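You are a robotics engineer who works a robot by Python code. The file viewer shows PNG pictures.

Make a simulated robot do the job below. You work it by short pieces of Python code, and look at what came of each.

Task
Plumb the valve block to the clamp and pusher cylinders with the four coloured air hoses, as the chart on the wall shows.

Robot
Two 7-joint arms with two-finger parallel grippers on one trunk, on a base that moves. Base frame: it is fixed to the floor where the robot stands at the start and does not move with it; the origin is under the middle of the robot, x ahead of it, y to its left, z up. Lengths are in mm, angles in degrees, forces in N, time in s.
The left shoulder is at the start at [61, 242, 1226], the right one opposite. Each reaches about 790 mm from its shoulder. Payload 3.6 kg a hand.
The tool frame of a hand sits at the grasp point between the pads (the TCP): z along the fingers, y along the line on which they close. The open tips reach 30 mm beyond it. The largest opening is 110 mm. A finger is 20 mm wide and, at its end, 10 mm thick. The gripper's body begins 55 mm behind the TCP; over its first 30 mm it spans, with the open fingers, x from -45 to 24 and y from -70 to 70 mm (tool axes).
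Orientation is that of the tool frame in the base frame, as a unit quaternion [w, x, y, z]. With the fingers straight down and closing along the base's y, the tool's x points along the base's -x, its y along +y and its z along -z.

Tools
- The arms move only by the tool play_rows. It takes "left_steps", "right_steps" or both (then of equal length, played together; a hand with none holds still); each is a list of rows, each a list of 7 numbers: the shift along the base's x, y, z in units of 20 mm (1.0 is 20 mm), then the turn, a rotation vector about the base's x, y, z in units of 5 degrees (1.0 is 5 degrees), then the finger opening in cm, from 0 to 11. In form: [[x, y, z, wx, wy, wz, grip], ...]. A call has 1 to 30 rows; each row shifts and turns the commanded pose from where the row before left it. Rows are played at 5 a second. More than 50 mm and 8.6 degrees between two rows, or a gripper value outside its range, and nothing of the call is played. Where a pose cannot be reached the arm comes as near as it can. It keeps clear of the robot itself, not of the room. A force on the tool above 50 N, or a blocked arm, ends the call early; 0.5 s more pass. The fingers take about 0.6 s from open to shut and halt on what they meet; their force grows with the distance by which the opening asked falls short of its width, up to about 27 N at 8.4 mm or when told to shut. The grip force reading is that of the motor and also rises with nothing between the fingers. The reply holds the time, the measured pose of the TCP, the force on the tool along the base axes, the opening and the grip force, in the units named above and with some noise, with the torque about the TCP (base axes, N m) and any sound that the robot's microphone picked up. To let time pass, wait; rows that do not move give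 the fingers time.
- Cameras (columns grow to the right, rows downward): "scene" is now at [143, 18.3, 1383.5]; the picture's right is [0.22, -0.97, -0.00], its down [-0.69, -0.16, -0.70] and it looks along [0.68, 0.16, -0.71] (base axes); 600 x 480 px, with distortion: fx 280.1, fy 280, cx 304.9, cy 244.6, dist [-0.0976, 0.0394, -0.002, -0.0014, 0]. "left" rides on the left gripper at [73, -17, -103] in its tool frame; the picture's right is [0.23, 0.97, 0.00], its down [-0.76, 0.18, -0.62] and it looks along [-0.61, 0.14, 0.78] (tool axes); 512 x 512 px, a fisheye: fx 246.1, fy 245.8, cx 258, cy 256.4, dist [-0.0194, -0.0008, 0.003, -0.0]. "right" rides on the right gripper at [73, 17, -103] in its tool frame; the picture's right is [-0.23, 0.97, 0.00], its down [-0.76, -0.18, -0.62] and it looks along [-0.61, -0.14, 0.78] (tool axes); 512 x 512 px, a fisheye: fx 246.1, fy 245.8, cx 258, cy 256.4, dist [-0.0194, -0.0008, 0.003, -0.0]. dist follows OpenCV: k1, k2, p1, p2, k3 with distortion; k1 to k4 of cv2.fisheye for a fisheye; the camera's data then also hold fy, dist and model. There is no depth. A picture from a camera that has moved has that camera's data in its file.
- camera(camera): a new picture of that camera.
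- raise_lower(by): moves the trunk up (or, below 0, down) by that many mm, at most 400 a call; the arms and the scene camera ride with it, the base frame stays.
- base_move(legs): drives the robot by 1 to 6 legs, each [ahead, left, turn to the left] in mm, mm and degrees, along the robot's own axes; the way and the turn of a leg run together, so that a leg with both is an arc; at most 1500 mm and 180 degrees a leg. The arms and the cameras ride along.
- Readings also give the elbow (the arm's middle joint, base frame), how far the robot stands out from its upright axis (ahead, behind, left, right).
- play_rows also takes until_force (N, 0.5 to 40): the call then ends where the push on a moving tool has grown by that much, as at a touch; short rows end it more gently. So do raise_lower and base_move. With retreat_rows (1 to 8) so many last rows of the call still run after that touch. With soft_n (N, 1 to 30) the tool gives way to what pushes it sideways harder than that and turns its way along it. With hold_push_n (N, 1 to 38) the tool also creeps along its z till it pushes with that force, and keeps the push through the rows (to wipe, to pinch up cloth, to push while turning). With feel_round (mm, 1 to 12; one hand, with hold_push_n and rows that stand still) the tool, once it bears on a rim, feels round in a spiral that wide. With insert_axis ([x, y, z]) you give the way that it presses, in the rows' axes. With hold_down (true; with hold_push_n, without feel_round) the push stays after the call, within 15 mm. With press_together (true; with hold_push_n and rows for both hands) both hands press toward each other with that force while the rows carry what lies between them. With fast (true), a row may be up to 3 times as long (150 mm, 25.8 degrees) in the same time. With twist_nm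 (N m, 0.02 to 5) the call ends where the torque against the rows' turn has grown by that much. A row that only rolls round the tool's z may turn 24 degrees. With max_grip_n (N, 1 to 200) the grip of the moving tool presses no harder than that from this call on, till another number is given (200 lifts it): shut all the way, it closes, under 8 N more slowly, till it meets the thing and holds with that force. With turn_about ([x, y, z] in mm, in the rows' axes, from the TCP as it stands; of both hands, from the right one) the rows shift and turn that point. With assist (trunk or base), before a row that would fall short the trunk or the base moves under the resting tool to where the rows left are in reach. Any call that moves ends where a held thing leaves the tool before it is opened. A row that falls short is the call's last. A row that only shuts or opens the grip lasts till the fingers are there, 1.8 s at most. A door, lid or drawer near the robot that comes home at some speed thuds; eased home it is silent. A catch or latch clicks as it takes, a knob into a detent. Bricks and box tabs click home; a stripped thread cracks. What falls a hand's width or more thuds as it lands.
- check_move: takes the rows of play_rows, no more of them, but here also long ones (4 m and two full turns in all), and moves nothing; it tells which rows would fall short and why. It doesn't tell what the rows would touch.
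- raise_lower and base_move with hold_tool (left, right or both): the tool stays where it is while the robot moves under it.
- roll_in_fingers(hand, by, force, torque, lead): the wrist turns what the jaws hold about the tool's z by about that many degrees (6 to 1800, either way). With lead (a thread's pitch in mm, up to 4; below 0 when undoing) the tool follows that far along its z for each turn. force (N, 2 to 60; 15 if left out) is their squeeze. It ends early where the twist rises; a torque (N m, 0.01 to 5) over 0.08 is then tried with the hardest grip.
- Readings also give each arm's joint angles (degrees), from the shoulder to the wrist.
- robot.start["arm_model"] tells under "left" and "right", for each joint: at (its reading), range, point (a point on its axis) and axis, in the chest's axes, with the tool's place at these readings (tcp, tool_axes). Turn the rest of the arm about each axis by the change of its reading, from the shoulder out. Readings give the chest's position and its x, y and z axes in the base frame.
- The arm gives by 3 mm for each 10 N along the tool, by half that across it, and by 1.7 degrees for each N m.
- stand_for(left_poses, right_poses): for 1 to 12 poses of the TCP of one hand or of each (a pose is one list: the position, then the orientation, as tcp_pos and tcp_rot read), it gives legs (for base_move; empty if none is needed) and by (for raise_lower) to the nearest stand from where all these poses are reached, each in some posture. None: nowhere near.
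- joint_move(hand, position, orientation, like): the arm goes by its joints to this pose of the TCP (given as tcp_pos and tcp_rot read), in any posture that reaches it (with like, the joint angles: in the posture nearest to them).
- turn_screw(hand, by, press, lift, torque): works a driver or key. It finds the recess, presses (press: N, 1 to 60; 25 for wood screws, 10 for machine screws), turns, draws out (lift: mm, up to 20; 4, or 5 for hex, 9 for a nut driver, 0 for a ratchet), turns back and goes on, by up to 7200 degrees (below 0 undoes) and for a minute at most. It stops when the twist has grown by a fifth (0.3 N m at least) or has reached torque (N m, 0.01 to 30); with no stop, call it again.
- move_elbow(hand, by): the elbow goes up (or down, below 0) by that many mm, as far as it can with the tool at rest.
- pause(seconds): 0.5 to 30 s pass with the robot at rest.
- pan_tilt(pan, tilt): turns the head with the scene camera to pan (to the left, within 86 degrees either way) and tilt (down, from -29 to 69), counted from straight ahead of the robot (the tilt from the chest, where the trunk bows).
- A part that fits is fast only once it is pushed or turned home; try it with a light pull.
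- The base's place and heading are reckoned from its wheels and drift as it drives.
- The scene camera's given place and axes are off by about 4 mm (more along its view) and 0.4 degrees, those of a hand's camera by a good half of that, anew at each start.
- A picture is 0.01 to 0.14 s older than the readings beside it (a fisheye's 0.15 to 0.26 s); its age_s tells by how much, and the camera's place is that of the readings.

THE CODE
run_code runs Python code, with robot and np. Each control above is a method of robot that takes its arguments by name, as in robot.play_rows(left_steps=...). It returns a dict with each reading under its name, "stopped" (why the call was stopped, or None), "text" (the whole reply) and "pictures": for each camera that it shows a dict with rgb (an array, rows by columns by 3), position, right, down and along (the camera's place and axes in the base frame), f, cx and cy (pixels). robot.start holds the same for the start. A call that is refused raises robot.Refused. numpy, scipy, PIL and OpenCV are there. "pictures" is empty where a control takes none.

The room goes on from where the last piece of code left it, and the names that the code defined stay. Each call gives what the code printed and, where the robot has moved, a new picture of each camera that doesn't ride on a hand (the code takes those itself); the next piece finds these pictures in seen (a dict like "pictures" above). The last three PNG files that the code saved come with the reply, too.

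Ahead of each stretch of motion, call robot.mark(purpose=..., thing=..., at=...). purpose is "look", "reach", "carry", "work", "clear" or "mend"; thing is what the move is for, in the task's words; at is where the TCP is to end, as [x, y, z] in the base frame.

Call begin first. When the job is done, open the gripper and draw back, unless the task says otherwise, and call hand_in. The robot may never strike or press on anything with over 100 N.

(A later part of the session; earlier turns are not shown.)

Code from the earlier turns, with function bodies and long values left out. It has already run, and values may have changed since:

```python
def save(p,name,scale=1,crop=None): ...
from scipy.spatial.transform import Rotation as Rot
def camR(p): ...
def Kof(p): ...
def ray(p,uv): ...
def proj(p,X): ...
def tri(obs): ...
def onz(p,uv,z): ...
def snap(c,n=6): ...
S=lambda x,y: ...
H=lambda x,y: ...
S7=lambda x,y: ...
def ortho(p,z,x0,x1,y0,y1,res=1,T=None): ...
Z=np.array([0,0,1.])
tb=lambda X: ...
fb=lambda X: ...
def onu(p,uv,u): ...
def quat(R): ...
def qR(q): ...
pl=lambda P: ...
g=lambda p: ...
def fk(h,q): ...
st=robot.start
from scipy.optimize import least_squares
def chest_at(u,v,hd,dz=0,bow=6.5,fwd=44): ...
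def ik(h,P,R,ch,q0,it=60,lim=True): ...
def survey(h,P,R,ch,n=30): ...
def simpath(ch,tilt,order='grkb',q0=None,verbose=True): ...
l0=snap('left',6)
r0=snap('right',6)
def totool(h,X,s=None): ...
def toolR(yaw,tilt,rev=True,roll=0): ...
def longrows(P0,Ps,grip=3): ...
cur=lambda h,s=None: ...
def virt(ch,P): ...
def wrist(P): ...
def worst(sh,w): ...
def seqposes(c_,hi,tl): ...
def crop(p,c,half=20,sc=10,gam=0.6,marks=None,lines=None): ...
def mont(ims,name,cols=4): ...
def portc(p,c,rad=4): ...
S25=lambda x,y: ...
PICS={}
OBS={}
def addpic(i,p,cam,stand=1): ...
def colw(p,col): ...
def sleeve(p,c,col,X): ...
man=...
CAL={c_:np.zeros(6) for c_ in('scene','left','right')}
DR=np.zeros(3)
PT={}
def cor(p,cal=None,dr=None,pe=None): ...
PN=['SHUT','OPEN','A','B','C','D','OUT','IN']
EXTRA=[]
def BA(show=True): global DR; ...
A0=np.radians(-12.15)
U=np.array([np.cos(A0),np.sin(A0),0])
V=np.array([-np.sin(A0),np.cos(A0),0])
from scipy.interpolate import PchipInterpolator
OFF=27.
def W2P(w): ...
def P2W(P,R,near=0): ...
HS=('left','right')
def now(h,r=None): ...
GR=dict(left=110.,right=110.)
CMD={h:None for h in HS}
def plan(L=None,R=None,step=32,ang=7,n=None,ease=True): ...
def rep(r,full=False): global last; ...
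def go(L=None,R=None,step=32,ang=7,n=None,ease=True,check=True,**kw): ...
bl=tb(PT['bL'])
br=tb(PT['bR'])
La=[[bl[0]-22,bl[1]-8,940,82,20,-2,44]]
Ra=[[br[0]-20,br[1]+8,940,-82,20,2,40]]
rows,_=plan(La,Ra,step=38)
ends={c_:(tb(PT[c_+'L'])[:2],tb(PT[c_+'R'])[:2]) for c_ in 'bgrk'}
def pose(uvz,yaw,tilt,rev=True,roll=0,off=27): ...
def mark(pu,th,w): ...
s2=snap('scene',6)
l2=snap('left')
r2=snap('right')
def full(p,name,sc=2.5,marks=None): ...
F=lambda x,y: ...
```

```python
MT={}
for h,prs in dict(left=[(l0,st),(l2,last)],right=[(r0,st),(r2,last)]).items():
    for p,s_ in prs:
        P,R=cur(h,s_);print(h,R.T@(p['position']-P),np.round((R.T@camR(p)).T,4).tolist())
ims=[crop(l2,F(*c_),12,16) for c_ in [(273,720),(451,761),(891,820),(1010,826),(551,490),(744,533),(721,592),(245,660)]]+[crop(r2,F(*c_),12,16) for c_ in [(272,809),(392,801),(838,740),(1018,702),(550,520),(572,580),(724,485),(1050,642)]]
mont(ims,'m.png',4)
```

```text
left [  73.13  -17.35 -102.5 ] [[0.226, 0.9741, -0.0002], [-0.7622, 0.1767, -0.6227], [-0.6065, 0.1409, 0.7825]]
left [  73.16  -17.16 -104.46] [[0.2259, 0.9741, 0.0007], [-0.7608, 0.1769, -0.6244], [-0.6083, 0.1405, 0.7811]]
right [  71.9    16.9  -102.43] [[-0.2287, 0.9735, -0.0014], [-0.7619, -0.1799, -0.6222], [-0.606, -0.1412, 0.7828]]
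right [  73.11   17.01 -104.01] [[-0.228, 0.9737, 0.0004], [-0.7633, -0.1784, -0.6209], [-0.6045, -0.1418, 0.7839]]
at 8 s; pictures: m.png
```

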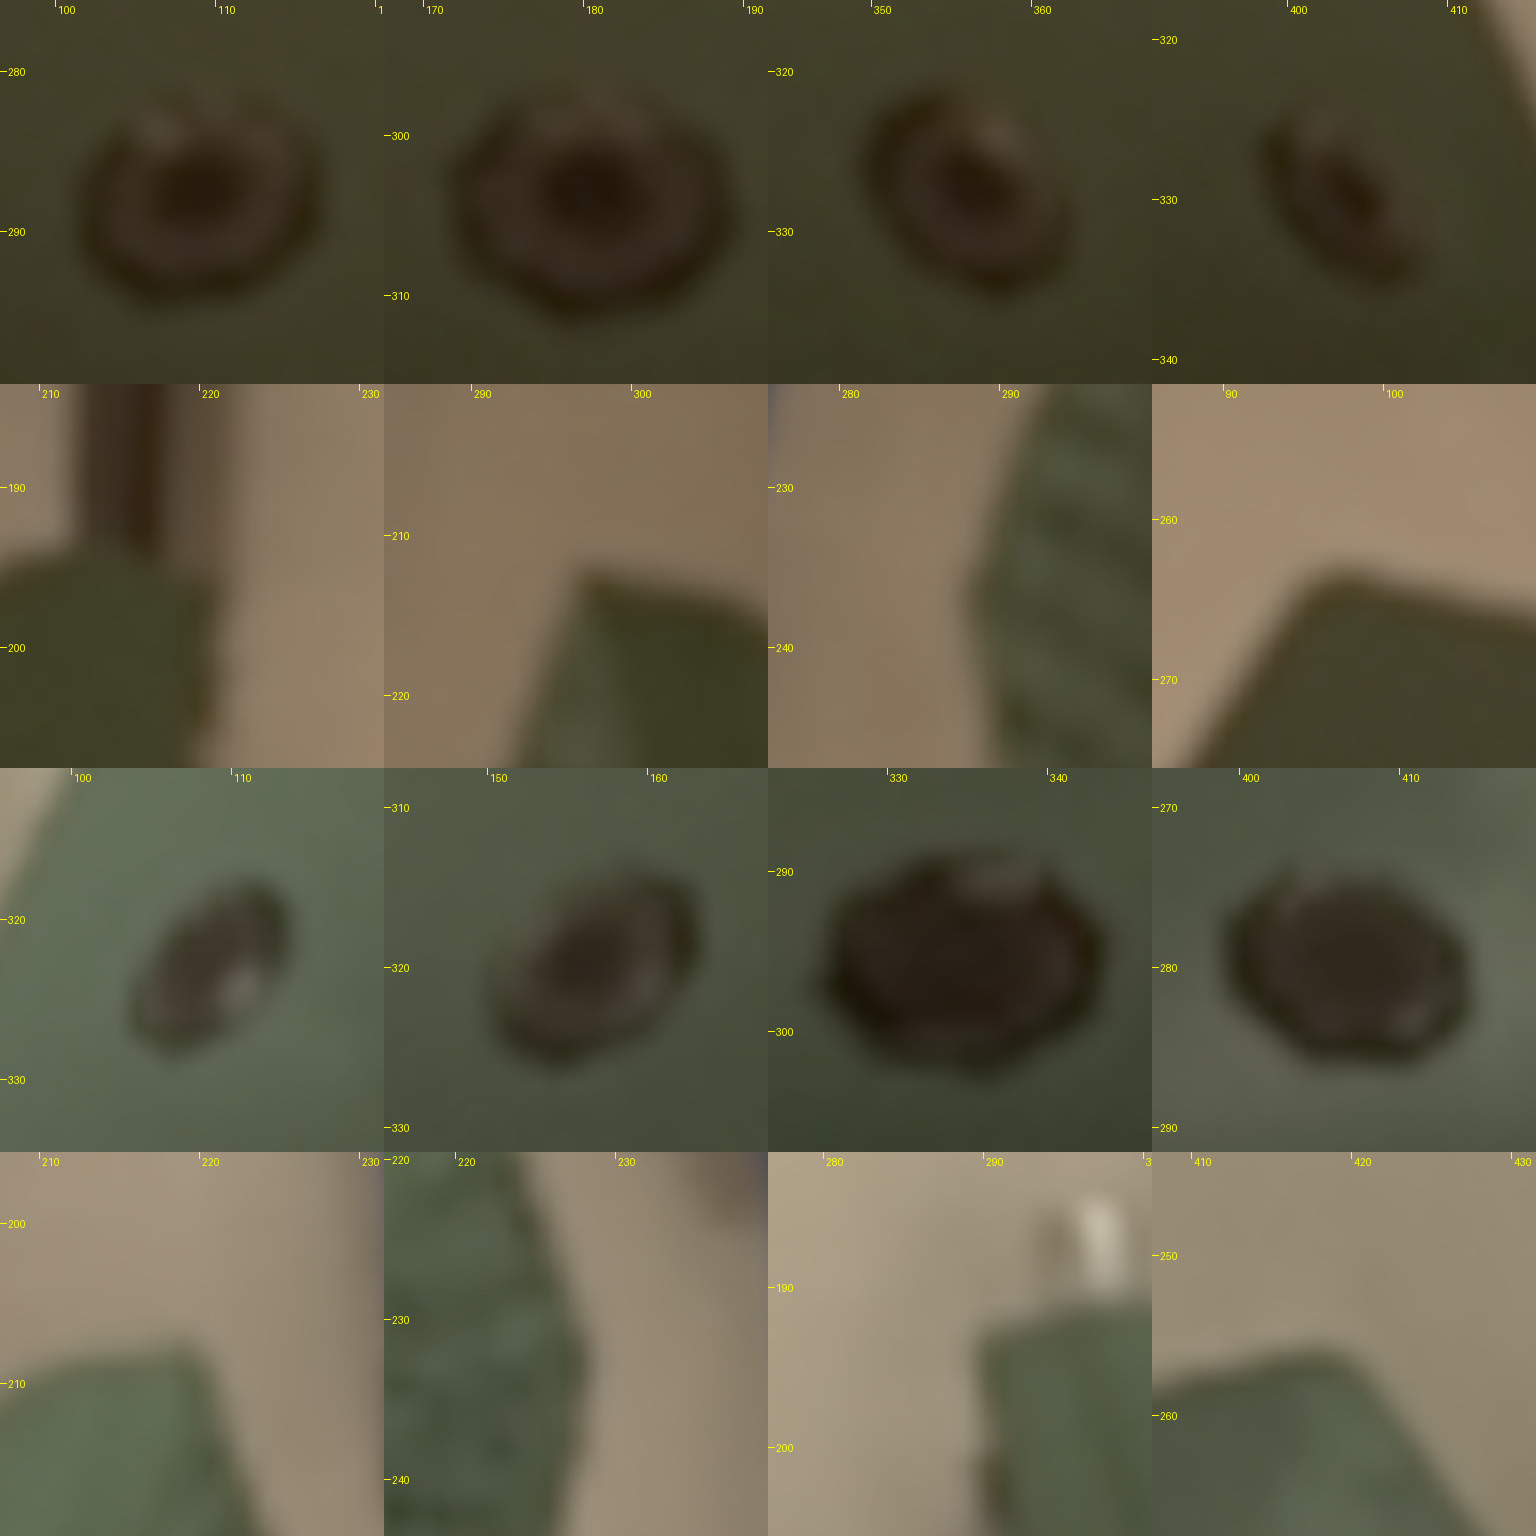

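```python
def mount(h):
    s=1 if h=='left' else -1
    return dict(l2,position=np.array([73,-17.1*s,-103.2]),right=np.array([.2275*s,.9738,0]),down=np.array([-.762,.178*s,-.6226]),along=np.array([-.6063,.1413*s,.7826]),cam=h,stand=1)
TF=dict(left=np.array([(108.8,287.4),(180.5,303.7),(356.3,327.4),(403.2,329.7),(220.8,195.3),(296.7,212.0),(287.8,236.5)]),right=np.array([(108.6,323.0),(156.5,320),(334.7,295.3),(406.7,280),(219.6,207.3),(228.4,232.5),(289.3,192.9)]))
XP=np.array([20,27,49,-62,10,30.])
def toolres(cal,xp):
    x,y1,y2,z,fx,fz=xp;r=[]
    for h,w in (('left',22.25),('right',20.4)):
        P=[(x,-y2,z),(x,-y1,z),(x,y1,z),(x,y2,z)]+([(fx,-w,fz),(fx,w,fz),(-fx,w,fz)] if h=='left' else [(fx,-w,fz),(-fx,-w,fz),(fx,w,fz)])
        r.append(((proj(cor(mount(h),cal),P)-TF[h])/0.5).ravel())
    return np.r_[np.concatenate(r),(fx-10)/.7,(fz-30)/.5]
def BA(show=True):
    global DR,XP
    names=sorted({n for i,n in OBS});ids=[i for i in PICS if any(j==i for j,n in OBS)]
    for n in names:
        if n not in PT: PT[n]=tri([(cor(PICS[i][0]),uv) for (i,m),uv in OBS.items() if m==n])[0]
    cams=list(CAL);N=len(names)
    x0=np.r_[np.concatenate([CAL[c_] for c_ in cams]),DR,np.concatenate([PT[n] for n in names]),np.zeros(6*len(ids)),XP]
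    ob={i:([names.index(n) for (j,n) in OBS if j==i],np.array([OBS[j,n] for (j,n) in OBS if j==i])) for i in ids}
    def f(x,dbg=False):
        cal={c_:x[6*k:6*k+6] for k,c_ in enumerate(cams)};dr=x[18:21];P=x[21:21+3*N].reshape(-1,3);pe=x[21+3*N:-6].reshape(-1,6)
        r=[cal['scene']/[.4,.4,.4,5,5,8],cal['left']/[.25,.25,.25,2.5,2.5,3.5],cal['right']/[.25,.25,.25,2.5,2.5,3.5],dr/[5,5,.5],(pe/[.06,.06,.06,.3,.3,.3]).ravel(),toolres(cal,x[-6:])]
        if dbg: print('tool',r[-1].round(1))
        for k,i in enumerate(ids):
            e=np.atleast_2d(proj(cor(PICS[i][0],cal,dr,pe[k]),P[ob[i][0]]))-ob[i][1];sg=np.array([.3 if names[j] in PN else .6 for j in ob[i][0]]);r.append((e/sg[:,None]).ravel())
            if dbg: print(i,'rms',np.sqrt((e**2).mean()).round(2),[(names[j],q.round(1)) for j,q in zip(ob[i][0],e) if abs(q).max()>0.9])
        D=dict(zip(names,P));pp=tb([D[n] for n in PN]);r.append((pp[:,2]-pp[:,2].mean())/.3)
        r.append((pp[:,0]-np.polyval(np.polyfit(pp[:,1],pp[:,0],1),pp[:,1]))/.3)
        sz=np.array([D[n][2] for n in man]);r.append((sz-sz.mean())/.5)
        for ex in EXTRA: r.append(np.ravel(ex(D,cal)))
        return np.concatenate(r)
    s=least_squares(f,x0,loss='soft_l1',f_scale=2);x=s.x;f(x,show);XP=x[-6:]
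    sd=np.sqrt(np.diag(np.linalg.inv(s.jac.T@s.jac)))
    for k,c_ in enumerate(cams): CAL[c_]=x[6*k:6*k+6];print(c_,CAL[c_],sd[6*k:6*k+6])
    DR=x[18:21];print('drift',DR,XP)
    for k,n in enumerate(names):
        PT[n]=x[21+3*k:24+3*k]
        if show: print(n,tb(PT[n]),sd[21+3*k:24+3*k])
OBS['l2','SHUT']=np.array([343.5,225.7]);OBS['r2','IN']=np.array([171.2,234.0])
BA()
zp=PT['bL'][2]
for n,(p,uv) in dict(Rtip=(r2,(236.6,160)),RnutF=(r2,(237.8,175.7)),Rbound=(r2,(238.6,185.4)),Rslv=(r2,(240,207)),Rcone=(r2,(241,215.5)),Ra=(r2,(232.2,196)),Rb=(r2,(246.5,195)),Rna=(r2,(230,181)),Rnb=(r2,(246.2,180)),
   Ltip=(l2,(278.8,147.5)),LnutF=(l2,(277.3,162)),Lbound=(l2,(276.6,171.8)),Lslv=(l2,(274.8,193)),Lcone=(l2,(274.2,202.5))).items(): print(n,tb(onz(cor(p),uv,zp)))
print('tops',tb(onu(cor(r2),F(357,487),817)),tb(onu(cor(r2),F(400,740),817)),tb(onu(cor(l2),F(935,465),818)),tb(onu(cor(l2),F(885,750),818)),'foot',tb(onz(cor(r2),F(467,465),zp-7)),tb(onz(cor(l2),F(821,450),zp-7)))
```

```text
tool [ 0.1  0.1 -0.5 -0.1 -0.7 -0.3  0.5  0.1  1.7  1.   0.1 -0.5 -0.3  0.4 -0.3  0.3 -0.1  0.  -0.   0.3 -0.5 -0.4  0.8 -0.1  0.7  0.3 -0.3  0.1 -1.2
  0.2]
s0 rms 0.17 []
l0 rms 0.43 []
r0 rms 0.4 [('gR', array([1.2, 0.2]))]
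s1 rms 0.24 []
l1 rms 0.45 [('gR', array([1.1, 0.2])), ('gL', array([-1.7, -0.9])), ('cL', array([-0.9,  0.1]))]
r1 rms 0.42 []
l2 rms 0.14 []
r2 rms 0.56 [('gR', array([ 0.3, -1.4]))]
scene [ 0.04 -0.35  0.03 -5.61 -3.54 13.4 ] [0.19 0.15 0.1  1.95 2.4  1.34]
left [ 0.03  0.3  -0.16  0.4  -0.97  7.32] [0.09 0.08 0.08 0.25 0.41 1.  ]
right [ 0.11  0.38 -0.16 -0.67  1.27  7.83] [0.11 0.08 0.07 0.25 0.42 1.  ]
drift [ 3.19 -2.1  -0.15] [ 22.53  23.69  43.11 -59.98   9.13  30.12]
A [817.08 279.09 903.36] [0.74 0.66 1.42]
B [816.99 231.29 903.17] [0.72 0.61 1.42]
C [817.17 183.23 903.3 ] [0.72 0.59 1.41]
D [817.08 135.02 903.19] [0.72 0.6  1.42]
IN [817.33 -23.71 903.23] [0.73 0.44 1.41]
OPEN [816.78 374.29 903.21] [0.78 0.79 1.41]
OUT [817.2   40.74 903.2 ] [0.73 0.6  1.41]
SHUT [816.91 437.18 903.22] [0.65 0.49 1.38]
bL [765.31 461.23 861.29] [0.68 0.66 1.29]
bR [765.18 -42.03 861.29] [0.65 0.57 1.3 ]
cL [483.84 551.32 853.86] [0.93 1.01 1.43]
cR [ 485.61 -109.58  854.47] [0.77 0.67 1.54]
gL [537.39 483.67 861.61] [0.85 0.78 1.24]
gR [536.56 -21.51 861.1 ] [0.66 0.68 1.25]
kL [713.47 487.94 861.25] [0.64 0.68 1.29]
kR [713.35 -16.62 861.26] [1.13 0.92 1.31]
led1 [838.53 234.03 977.35] [5.96 1.25 5.01]
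rL [664.64 476.71 861.39] [0.65 0.66 1.27]
rR [642.24 -26.67 861.01] [0.6  0.57 1.26]
Rtip [765.54 -78.23 861.29]
RnutF [765.6  -63.8  861.29]
Rbound [765.61 -54.91 861.29]
Rslv [766.01 -35.05 861.29]
Rcone [765.78 -27.11 861.29]
Ra [772.31 -45.71 861.29]
Rb [759.16 -45.62 861.29]
Rna [773.12 -59.62 861.29]
Rnb [758.35 -59.25 861.29]
Ltip [765.27 496.72 861.29]
LnutF [765.1  483.17 861.29]
Lbound [765.28 474.12 861.29]
Lslv [765.45 454.59 861.29]
Lcone [765.74 445.81 861.29]
tops [817.   -59.57 937.72] [817.    13.32 940.58] [818.   473.01 937.54] [818.   389.99 940.84] foot [818.46 -59.79 854.29] [818.34 473.01 854.29]
at 8 s; pictures: none, as the robot has not moved
```

```python
gl=np.array([755,463.5,876,82,20,-2,44]);gr=np.array([756.7,-44.5,876,-82,20,2,40])
mark('reach','blue air hose',gl-[0,0,12,0,0,0,0])
go([gl+[-2,-2,14,0,0,0,0],gl],[gr+[-2,1,14,0,0,0,0],gr],step=20)
l3=snap('left');r3=snap('right');addpic('l3',l3,'left');addpic('r3',r3,'right')
full(l3,'l.png');full(r3,'r.png')
```

```text
t 10.0 stopped: None {"left joints allow a turn about the tool's z of": [100.0, -250.0], "right joints allow a turn about the tool's z of": [160.0, -180.0]} chest [234.8, -142.3, 1228.8]
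  left [752.98 463.67 876.14  82.15  20.    -1.79  44.6 ] F [0.9 0.1 0. ] gf 0.1 elb [ 454.  343. 1130.] q [ 73.  32. -66.  42.  76. -92. -71.]
  right [756.66 -44.9  876.8  -82.01  19.75   1.63  41.  ] F [ 0.   0.  -0.5] gf 0.0 elb [ 612. -229. 1126.] q [  77.   -1.  -85.   55.  103. -124.   14.]
at 10 s; pictures: scene, l.png, r.png
```

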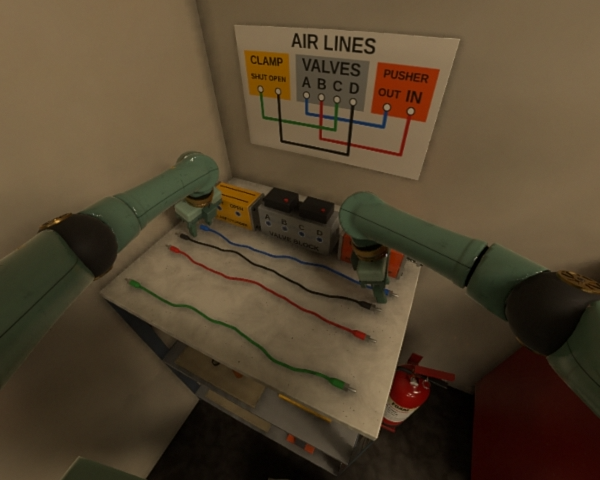

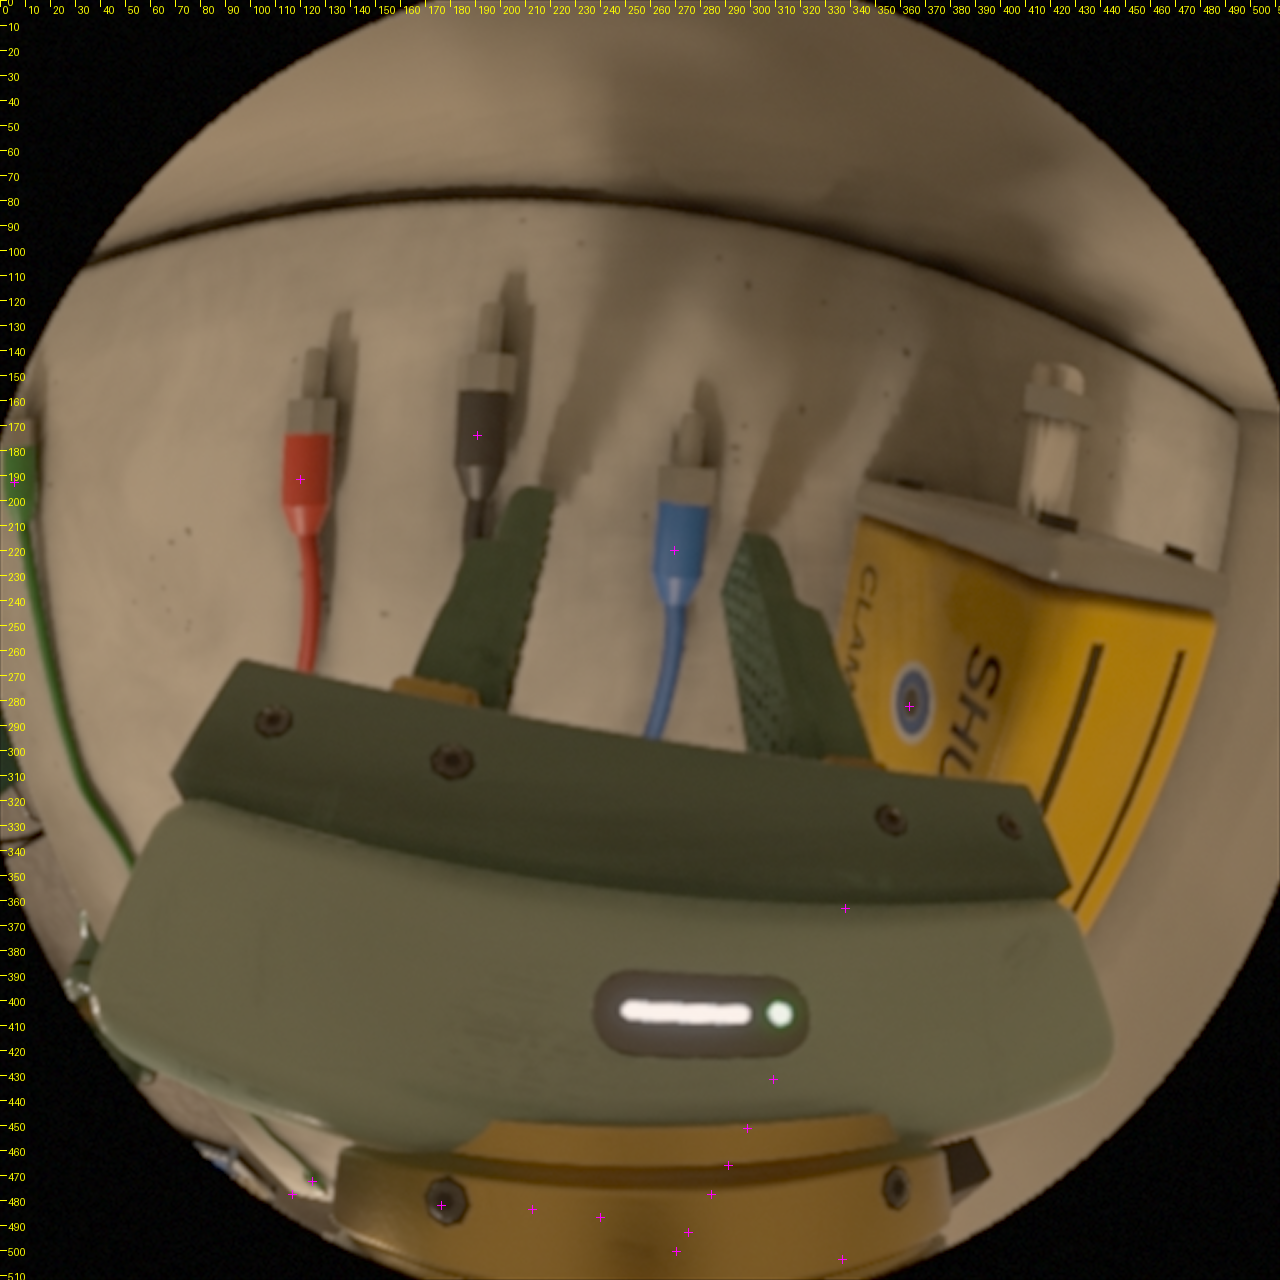

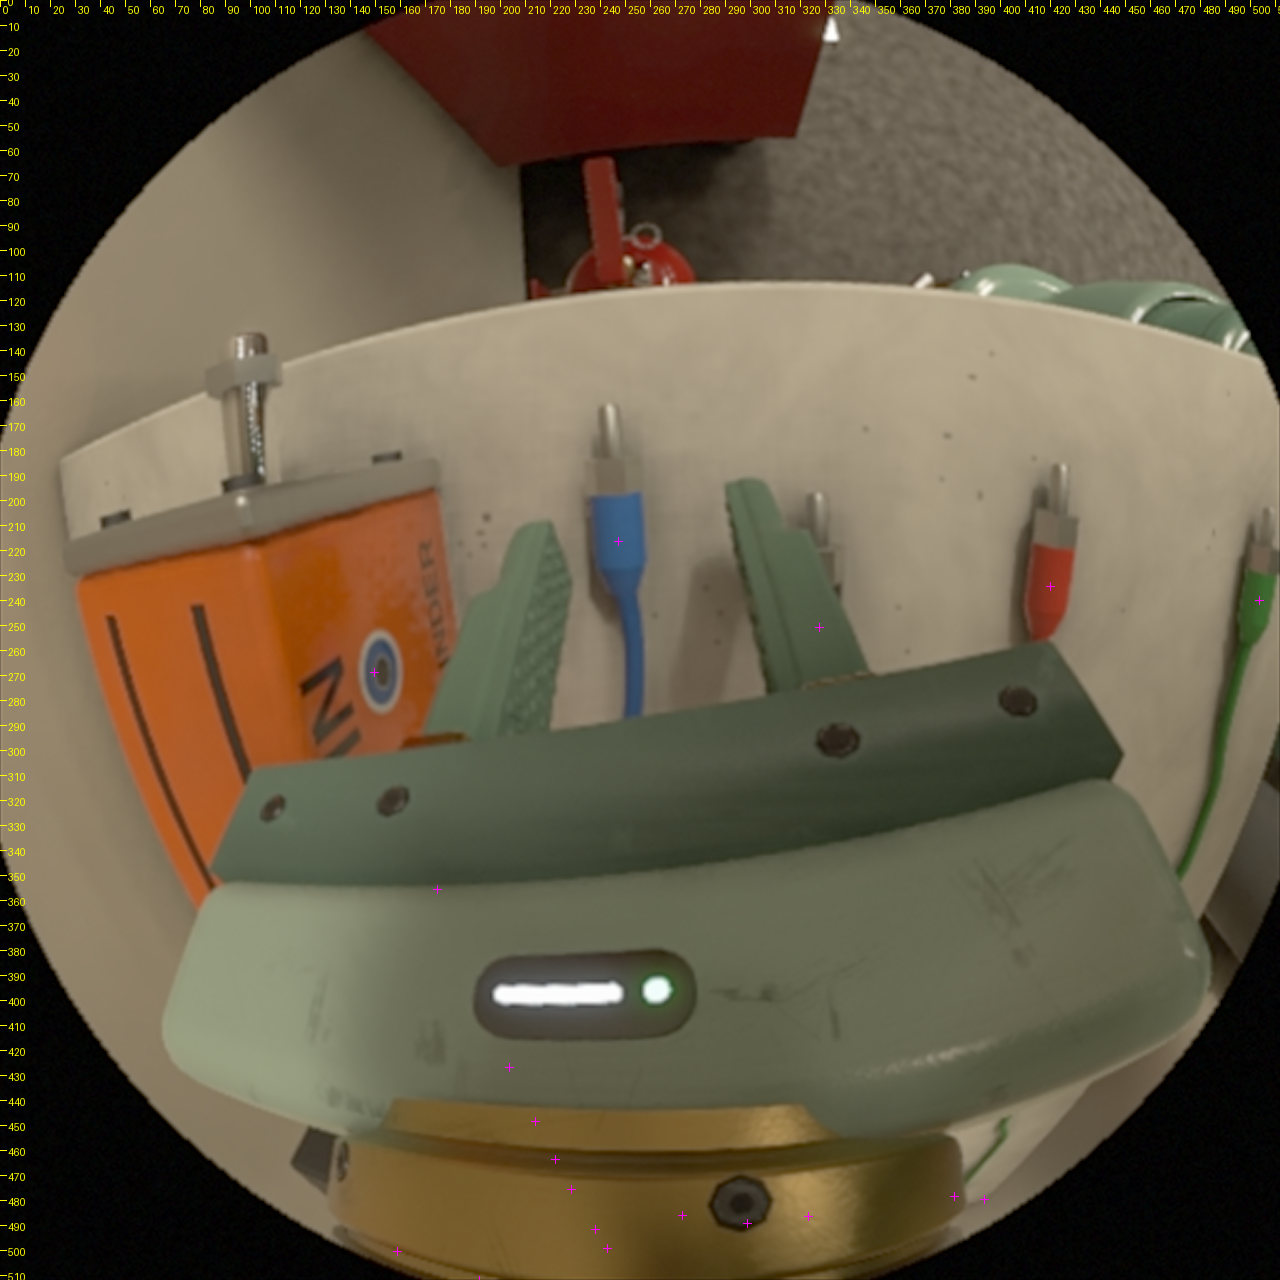

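```python
OBS['l3','SHUT']=F(912,703);OBS['r3','IN']=F(380.5,671.5)
for n in ('rL','kL','bL'): OBS['l3',n]=sleeve(l3,proj(cor(l3),PT[n]),n[0],PT[n])
for n in ('rR','bR','gR'): OBS['r3',n]=sleeve(r3,proj(cor(r3),PT[n]),n[0],PT[n])
def campose(h):
    p=robot.camera(camera=h)['pictures'][h];m=mount(h);R=camR(p)@camR(m).T
    return P2W(p['position']-R@m['position'],R,near=45 if h=='left' else -45)
print(campose('left'),campose('right'))
dz=np.array([0,0,1,0,0,0,0.]);du=np.array([1,0,0,0,0,0,0.]);dv=np.array([0,1,0,0,0,0,0.])
r=go([gl-18*dz],[gr-18*dz],n=12,ease=False,until_force=3)
print(r['text'][:300]);print(campose('left'),campose('right'))
```

```text
[754.81 463.57 876.42  82.22  19.94  -1.8 ] [756.6  -44.4  876.94 -82.    19.77   1.67]
t 12.4 stopped: stopped in row 10 (left hand): the force on the tool changed by as much as was asked; the commanded pose now lies on the row's line, as far along as the tool got {"left joints allow a turn about the tool's z of": [100.0, -250.0], "right joints allow a turn about the tool's z of": [160.0, -180.0], 'stopped in row 10 (left hand)': "the force on the tool changed by as much as was asked; the commanded pose now lies on the row's line, as far along as the tool got"} chest [234.3, -142.4, 1228.8]
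  left [752.87 463.52 867.02  82.17  19.9   -1.72  44.6 ] F [-0.3 -0.6  2.1] gf 0.2 elb [ 457.  337. 1124.] q [ 73.  30. -66.  40.  75. -91. -72.]
  right [754.6  -46.1  867.71 -81.99  19.82   1.71  41.1 ] F [-0.8 -0.3  2.4] gf 0.2 elb [ 607. -227. 1120.] q [  76.   -1.  -85.   54.  101. -122.   12.]
time: 12.4
left_tcp_pos: [829.7, 286.3, 892.4]
left_tcp_rot: [-0.087, 0.805, 0.567, 0.15]
left_force: [-0.4, -0.5, 2.1]
left_ft_torque: [0.01, 0.04, 0.03]
left_grip_width: 44.6
left_grip_force: 0.2
left_joint angles: [72.7, 30.4, -65.6, 39.6, 75.2, -90.7, -72.3]
left_elbow: [517.5, 233.6, 1124.1]
ri
[754.93 462.52 867.02  82.15  19.9   -1.75] [755.21 -46.26 866.33 -82.01  19.78   1.65]
at 12 s; pictures: scene
```

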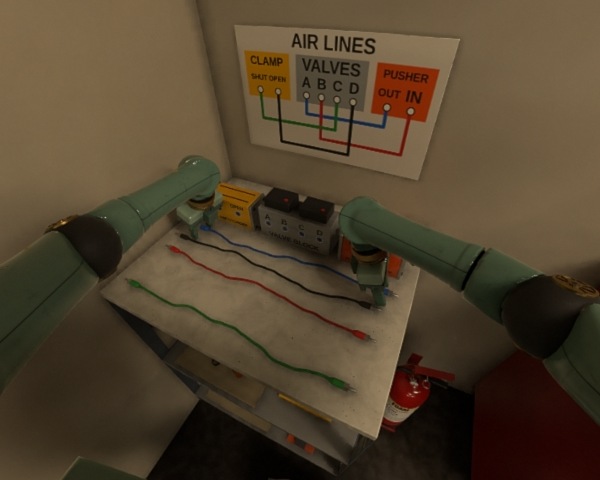

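```python
def rep(r,full=False):
    global last
    last=r
    if full: print(r['text']);return
    print('t',r['time'],'stopped:',r['stopped'],{k:v for k,v in r.items() if k not in st and k!='taken' and 'allow' not in k and not k.startswith('stopped')},'chest',r['chest position'])
    for h in HS: print(' ',h,now(h),'cam',campose(h)[:3],'F',tb(r[h+'_force']).round(1),'gf',r[h+'_grip_force'],'elb',tb(r[h+'_elbow']).round(),'q',np.round(r[h+'_joint angles']))
def sync(hs=HS):
    for h in hs: CMD[h]=np.r_[campose(h),GR[h]]
mark('reach','blue air hose',np.r_[campose('left'),0])
rows=[[0,0,.03,0,0,0,3.1],[0,0,.005,0,0,0,2.2],[0,0,0.001,0,0,0,1.4],[0,0,0,0,0,0,0]]
rep(robot.play_rows(left_steps=rows,right_steps=rows));GR.update(left=0.,right=0.);sync()
l4=snap('left');r4=snap('right');addpic('l4',l4,'left');addpic('r4',r4,'right')
mont([crop(l4,(256,215),75,6),crop(r4,(256,215),75,6)],'m.png')
XP=np.r_[XP[:5],0.5]
def toolres(cal,xp):
    x,y1,y2,z,fx,dg=xp;r=[];fz=30
    for h,w in (('left',22.25+dg),('right',20.4+dg)):
        P=[(x,-y2,z),(x,-y1,z),(x,y1,z),(x,y2,z)]+([(fx,-w,fz),(fx,w,fz),(-fx,w,fz)] if h=='left' else [(fx,-w,fz),(-fx,-w,fz),(fx,w,fz)])
        r.append(((proj(cor(mount(h),cal),P)-TF[h])/0.6).ravel())
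    return np.r_[np.concatenate(r),(fx-10)/.7,dg/2]
EXTRA.append(lambda D,cal:(np.mean([D[n][2] for n in man])-866.7)/.6)
BA()
```

```text
t 14.7 stopped: None {'left_mean force': [-0.06, -0.05, 0.03], 'right_mean force': [-0.04, 0.08, 0.24]} chest [234.7, -142.2, 1228.8]
  left [752.86 463.77 867.56  82.27  20.12  -2.04  12.9 ] cam [753.78 462.61 867.62] F [-1.  -0.5  0.2] gf 26.8 elb [ 455.  340. 1122.] q [ 72.  31. -66.  41.  75. -91. -72.]
  right [756.09 -45.07 867.11 -82.05  19.83   1.89  13.  ] cam [756.47 -44.87 867.61] F [ 0.8  1.  -0.7] gf 25.0 elb [ 607. -227. 1120.] q [  76.   -1.  -85.   54.  101. -122.   12.]
tool [-0.2  0.4 -0.5  0.1 -0.4 -0.5  0.4 -0.3  0.8  0.8  0.4 -0.4 -0.   0.3  0.   0.3 -0.2  0.  -0.2  0.3 -0.4 -0.4  0.1  0.2  0.2  0.4  0.6 -0.1 -0.5
  0.7]
s0 rms 0.22 []
l0 rms 0.36 [('cR', array([-0.9, -0.3]))]
r0 rms 0.43 [('gR', array([1.3, 0.2]))]
s1 rms 0.33 []
l1 rms 0.51 [('gR', array([1.6, 0.3])), ('gL', array([-1.8, -0.8])), ('cL', array([-1. ,  0.2]))]
r1 rms 0.44 [('cR', array([-1. ,  0.3]))]
l2 rms 1.4 [('kL', array([ 2.3, -4.2]))]
r2 rms 0.45 [('gR', array([-0.1, -0.9]))]
l3 rms 1.33 [('kL', array([-1.1,  3.6]))]
r3 rms 0.34 []
scene [ 0.18 -0.31  0.1  -6.41 -5.64  6.33] [0.19 0.15 0.09 1.97 2.42 1.32]
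left [-0.24  0.35 -0.14  0.33 -0.37 -0.42] [0.09 0.08 0.08 0.28 0.31 0.86]
right [-0.15  0.26 -0.08 -0.49  2.01  0.07] [0.11 0.08 0.07 0.27 0.33 0.85]
drift [ 2.68 -1.46 -0.14] [ 23.8   25.13  45.7  -64.46   9.63   1.34]
A [817.06 279.72 909.3 ] [0.63 0.63 0.93]
B [816.85 231.65 909.11] [0.61 0.58 0.92]
C [816.91 183.34 909.23] [0.61 0.57 0.92]
D [816.71 134.9  909.13] [0.61 0.57 0.92]
IN [816.66 -24.42 909.13] [0.6  0.35 0.92]
OPEN [816.97 375.5  909.15] [0.67 0.74 0.92]
OUT [816.61  40.24 909.13] [0.63 0.56 0.92]
SHUT [817.28 438.39 909.26] [0.52 0.43 0.89]
bL [765.44 462.26 866.82] [0.49 0.47 0.72]
bR [764.5  -42.51 866.71] [0.46 0.42 0.72]
cL [482.56 553.25 859.4 ] [0.92 0.99 1.18]
cR [ 483.53 -109.89  860.25] [0.76 0.68 1.29]
gL [536.1  485.34 867.11] [0.85 0.75 0.72]
gR [534.62 -21.07 866.57] [0.64 0.58 0.69]
kL [714.92 493.53 866.06] [0.69 1.24 0.77]
kR [712.35 -17.15 866.66] [1.09 0.91 0.73]
led1 [838.14 234.16 983.77] [6.04 1.24 4.93]
rL [664.17 478.11 866.9 ] [0.57 0.5  0.7 ]
rR [640.76 -26.91 866.49] [0.52 0.44 0.69]
at 15 s; pictures: scene, m.png
```

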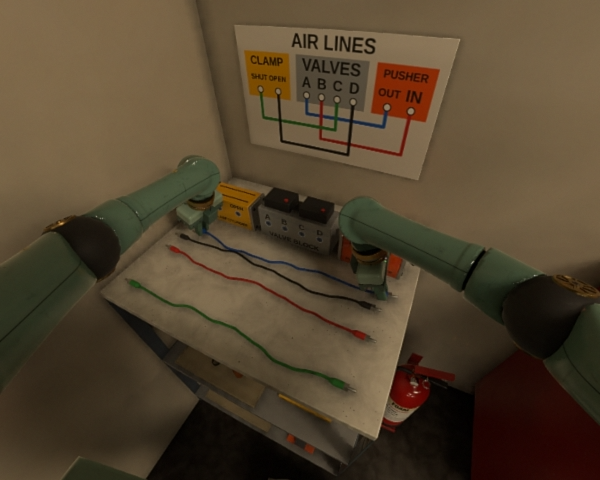

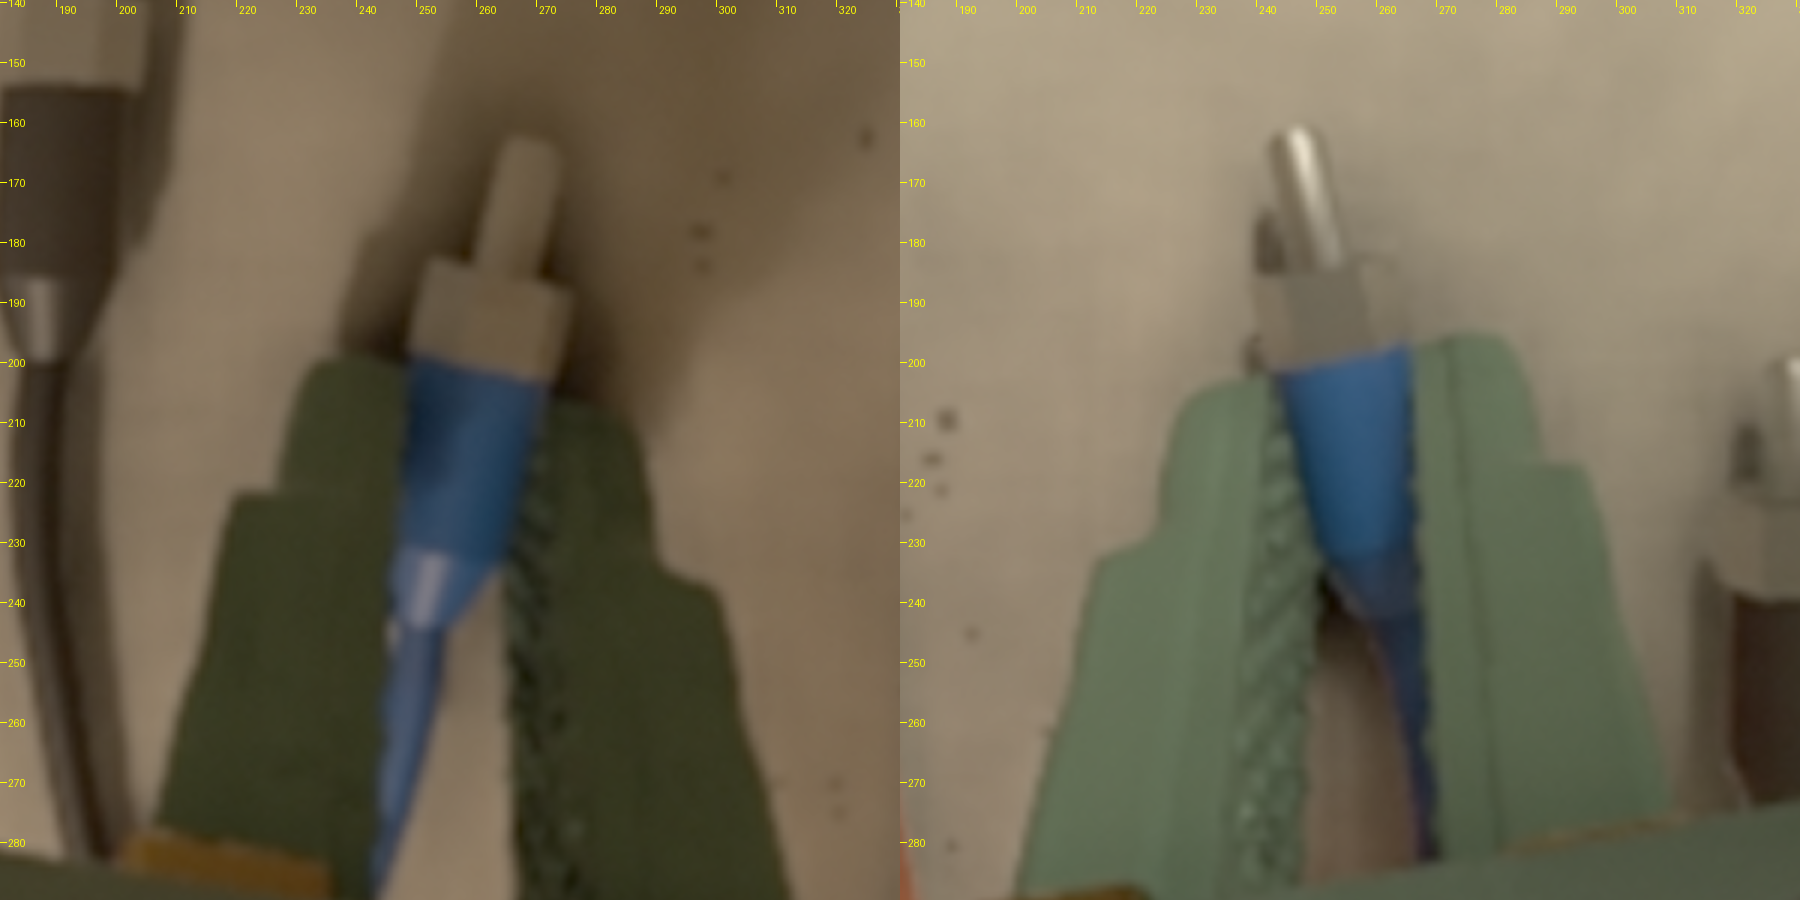

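```python
OBS.pop(('l3','kL'))
def port(n): return tb(PT[n])
vA,vO=port('A')[1],port('OUT')[1]
mark('carry','blue air hose',[797,vA,910,0,20,0])
go([[740,456,922,78,20,0,0],[735,365,945,38,20,0,0],[760,vA,910,0,20,0,0]],[[740,-42,922,-78,20,0,0],[735,0,945,-38,20,0,0],[760,vO,910,0,20,0,0]],step=28)
l5=snap('left');r5=snap('right');s5=snap('scene');addpic('l5',l5,'left');addpic('r5',r5,'right');addpic('s5',s5,'scene')
full(l5,'l.png');full(r5,'r.png');crop(s5,(280,270),150,4.5).save('s.png')
```

```text
t 18.5 stopped: None {} chest [234.6, -142.3, 1228.9]
  left [760.7  281.88 910.42  -0.2   19.92   0.07  12.9 ] cam [760.4  280.8  909.62] F [-0.4 -0.3  0.2] gf 27.3 elb [ 413.  373. 1106.] q [  65.   40.  -61.   83.   84.  -91. -129.]
  right [759.4   39.51 909.61   0.08  19.88   0.25  13.  ] cam [759.98  40.79 910.15] F [-0.5 -0.3 -0.4] gf 25.5 elb [ 605. -239. 1106.] q [  73.    1.  -77.   72.   79. -109.  -66.]
at 18 s; pictures: scene, l.png, r.png, s.png
```

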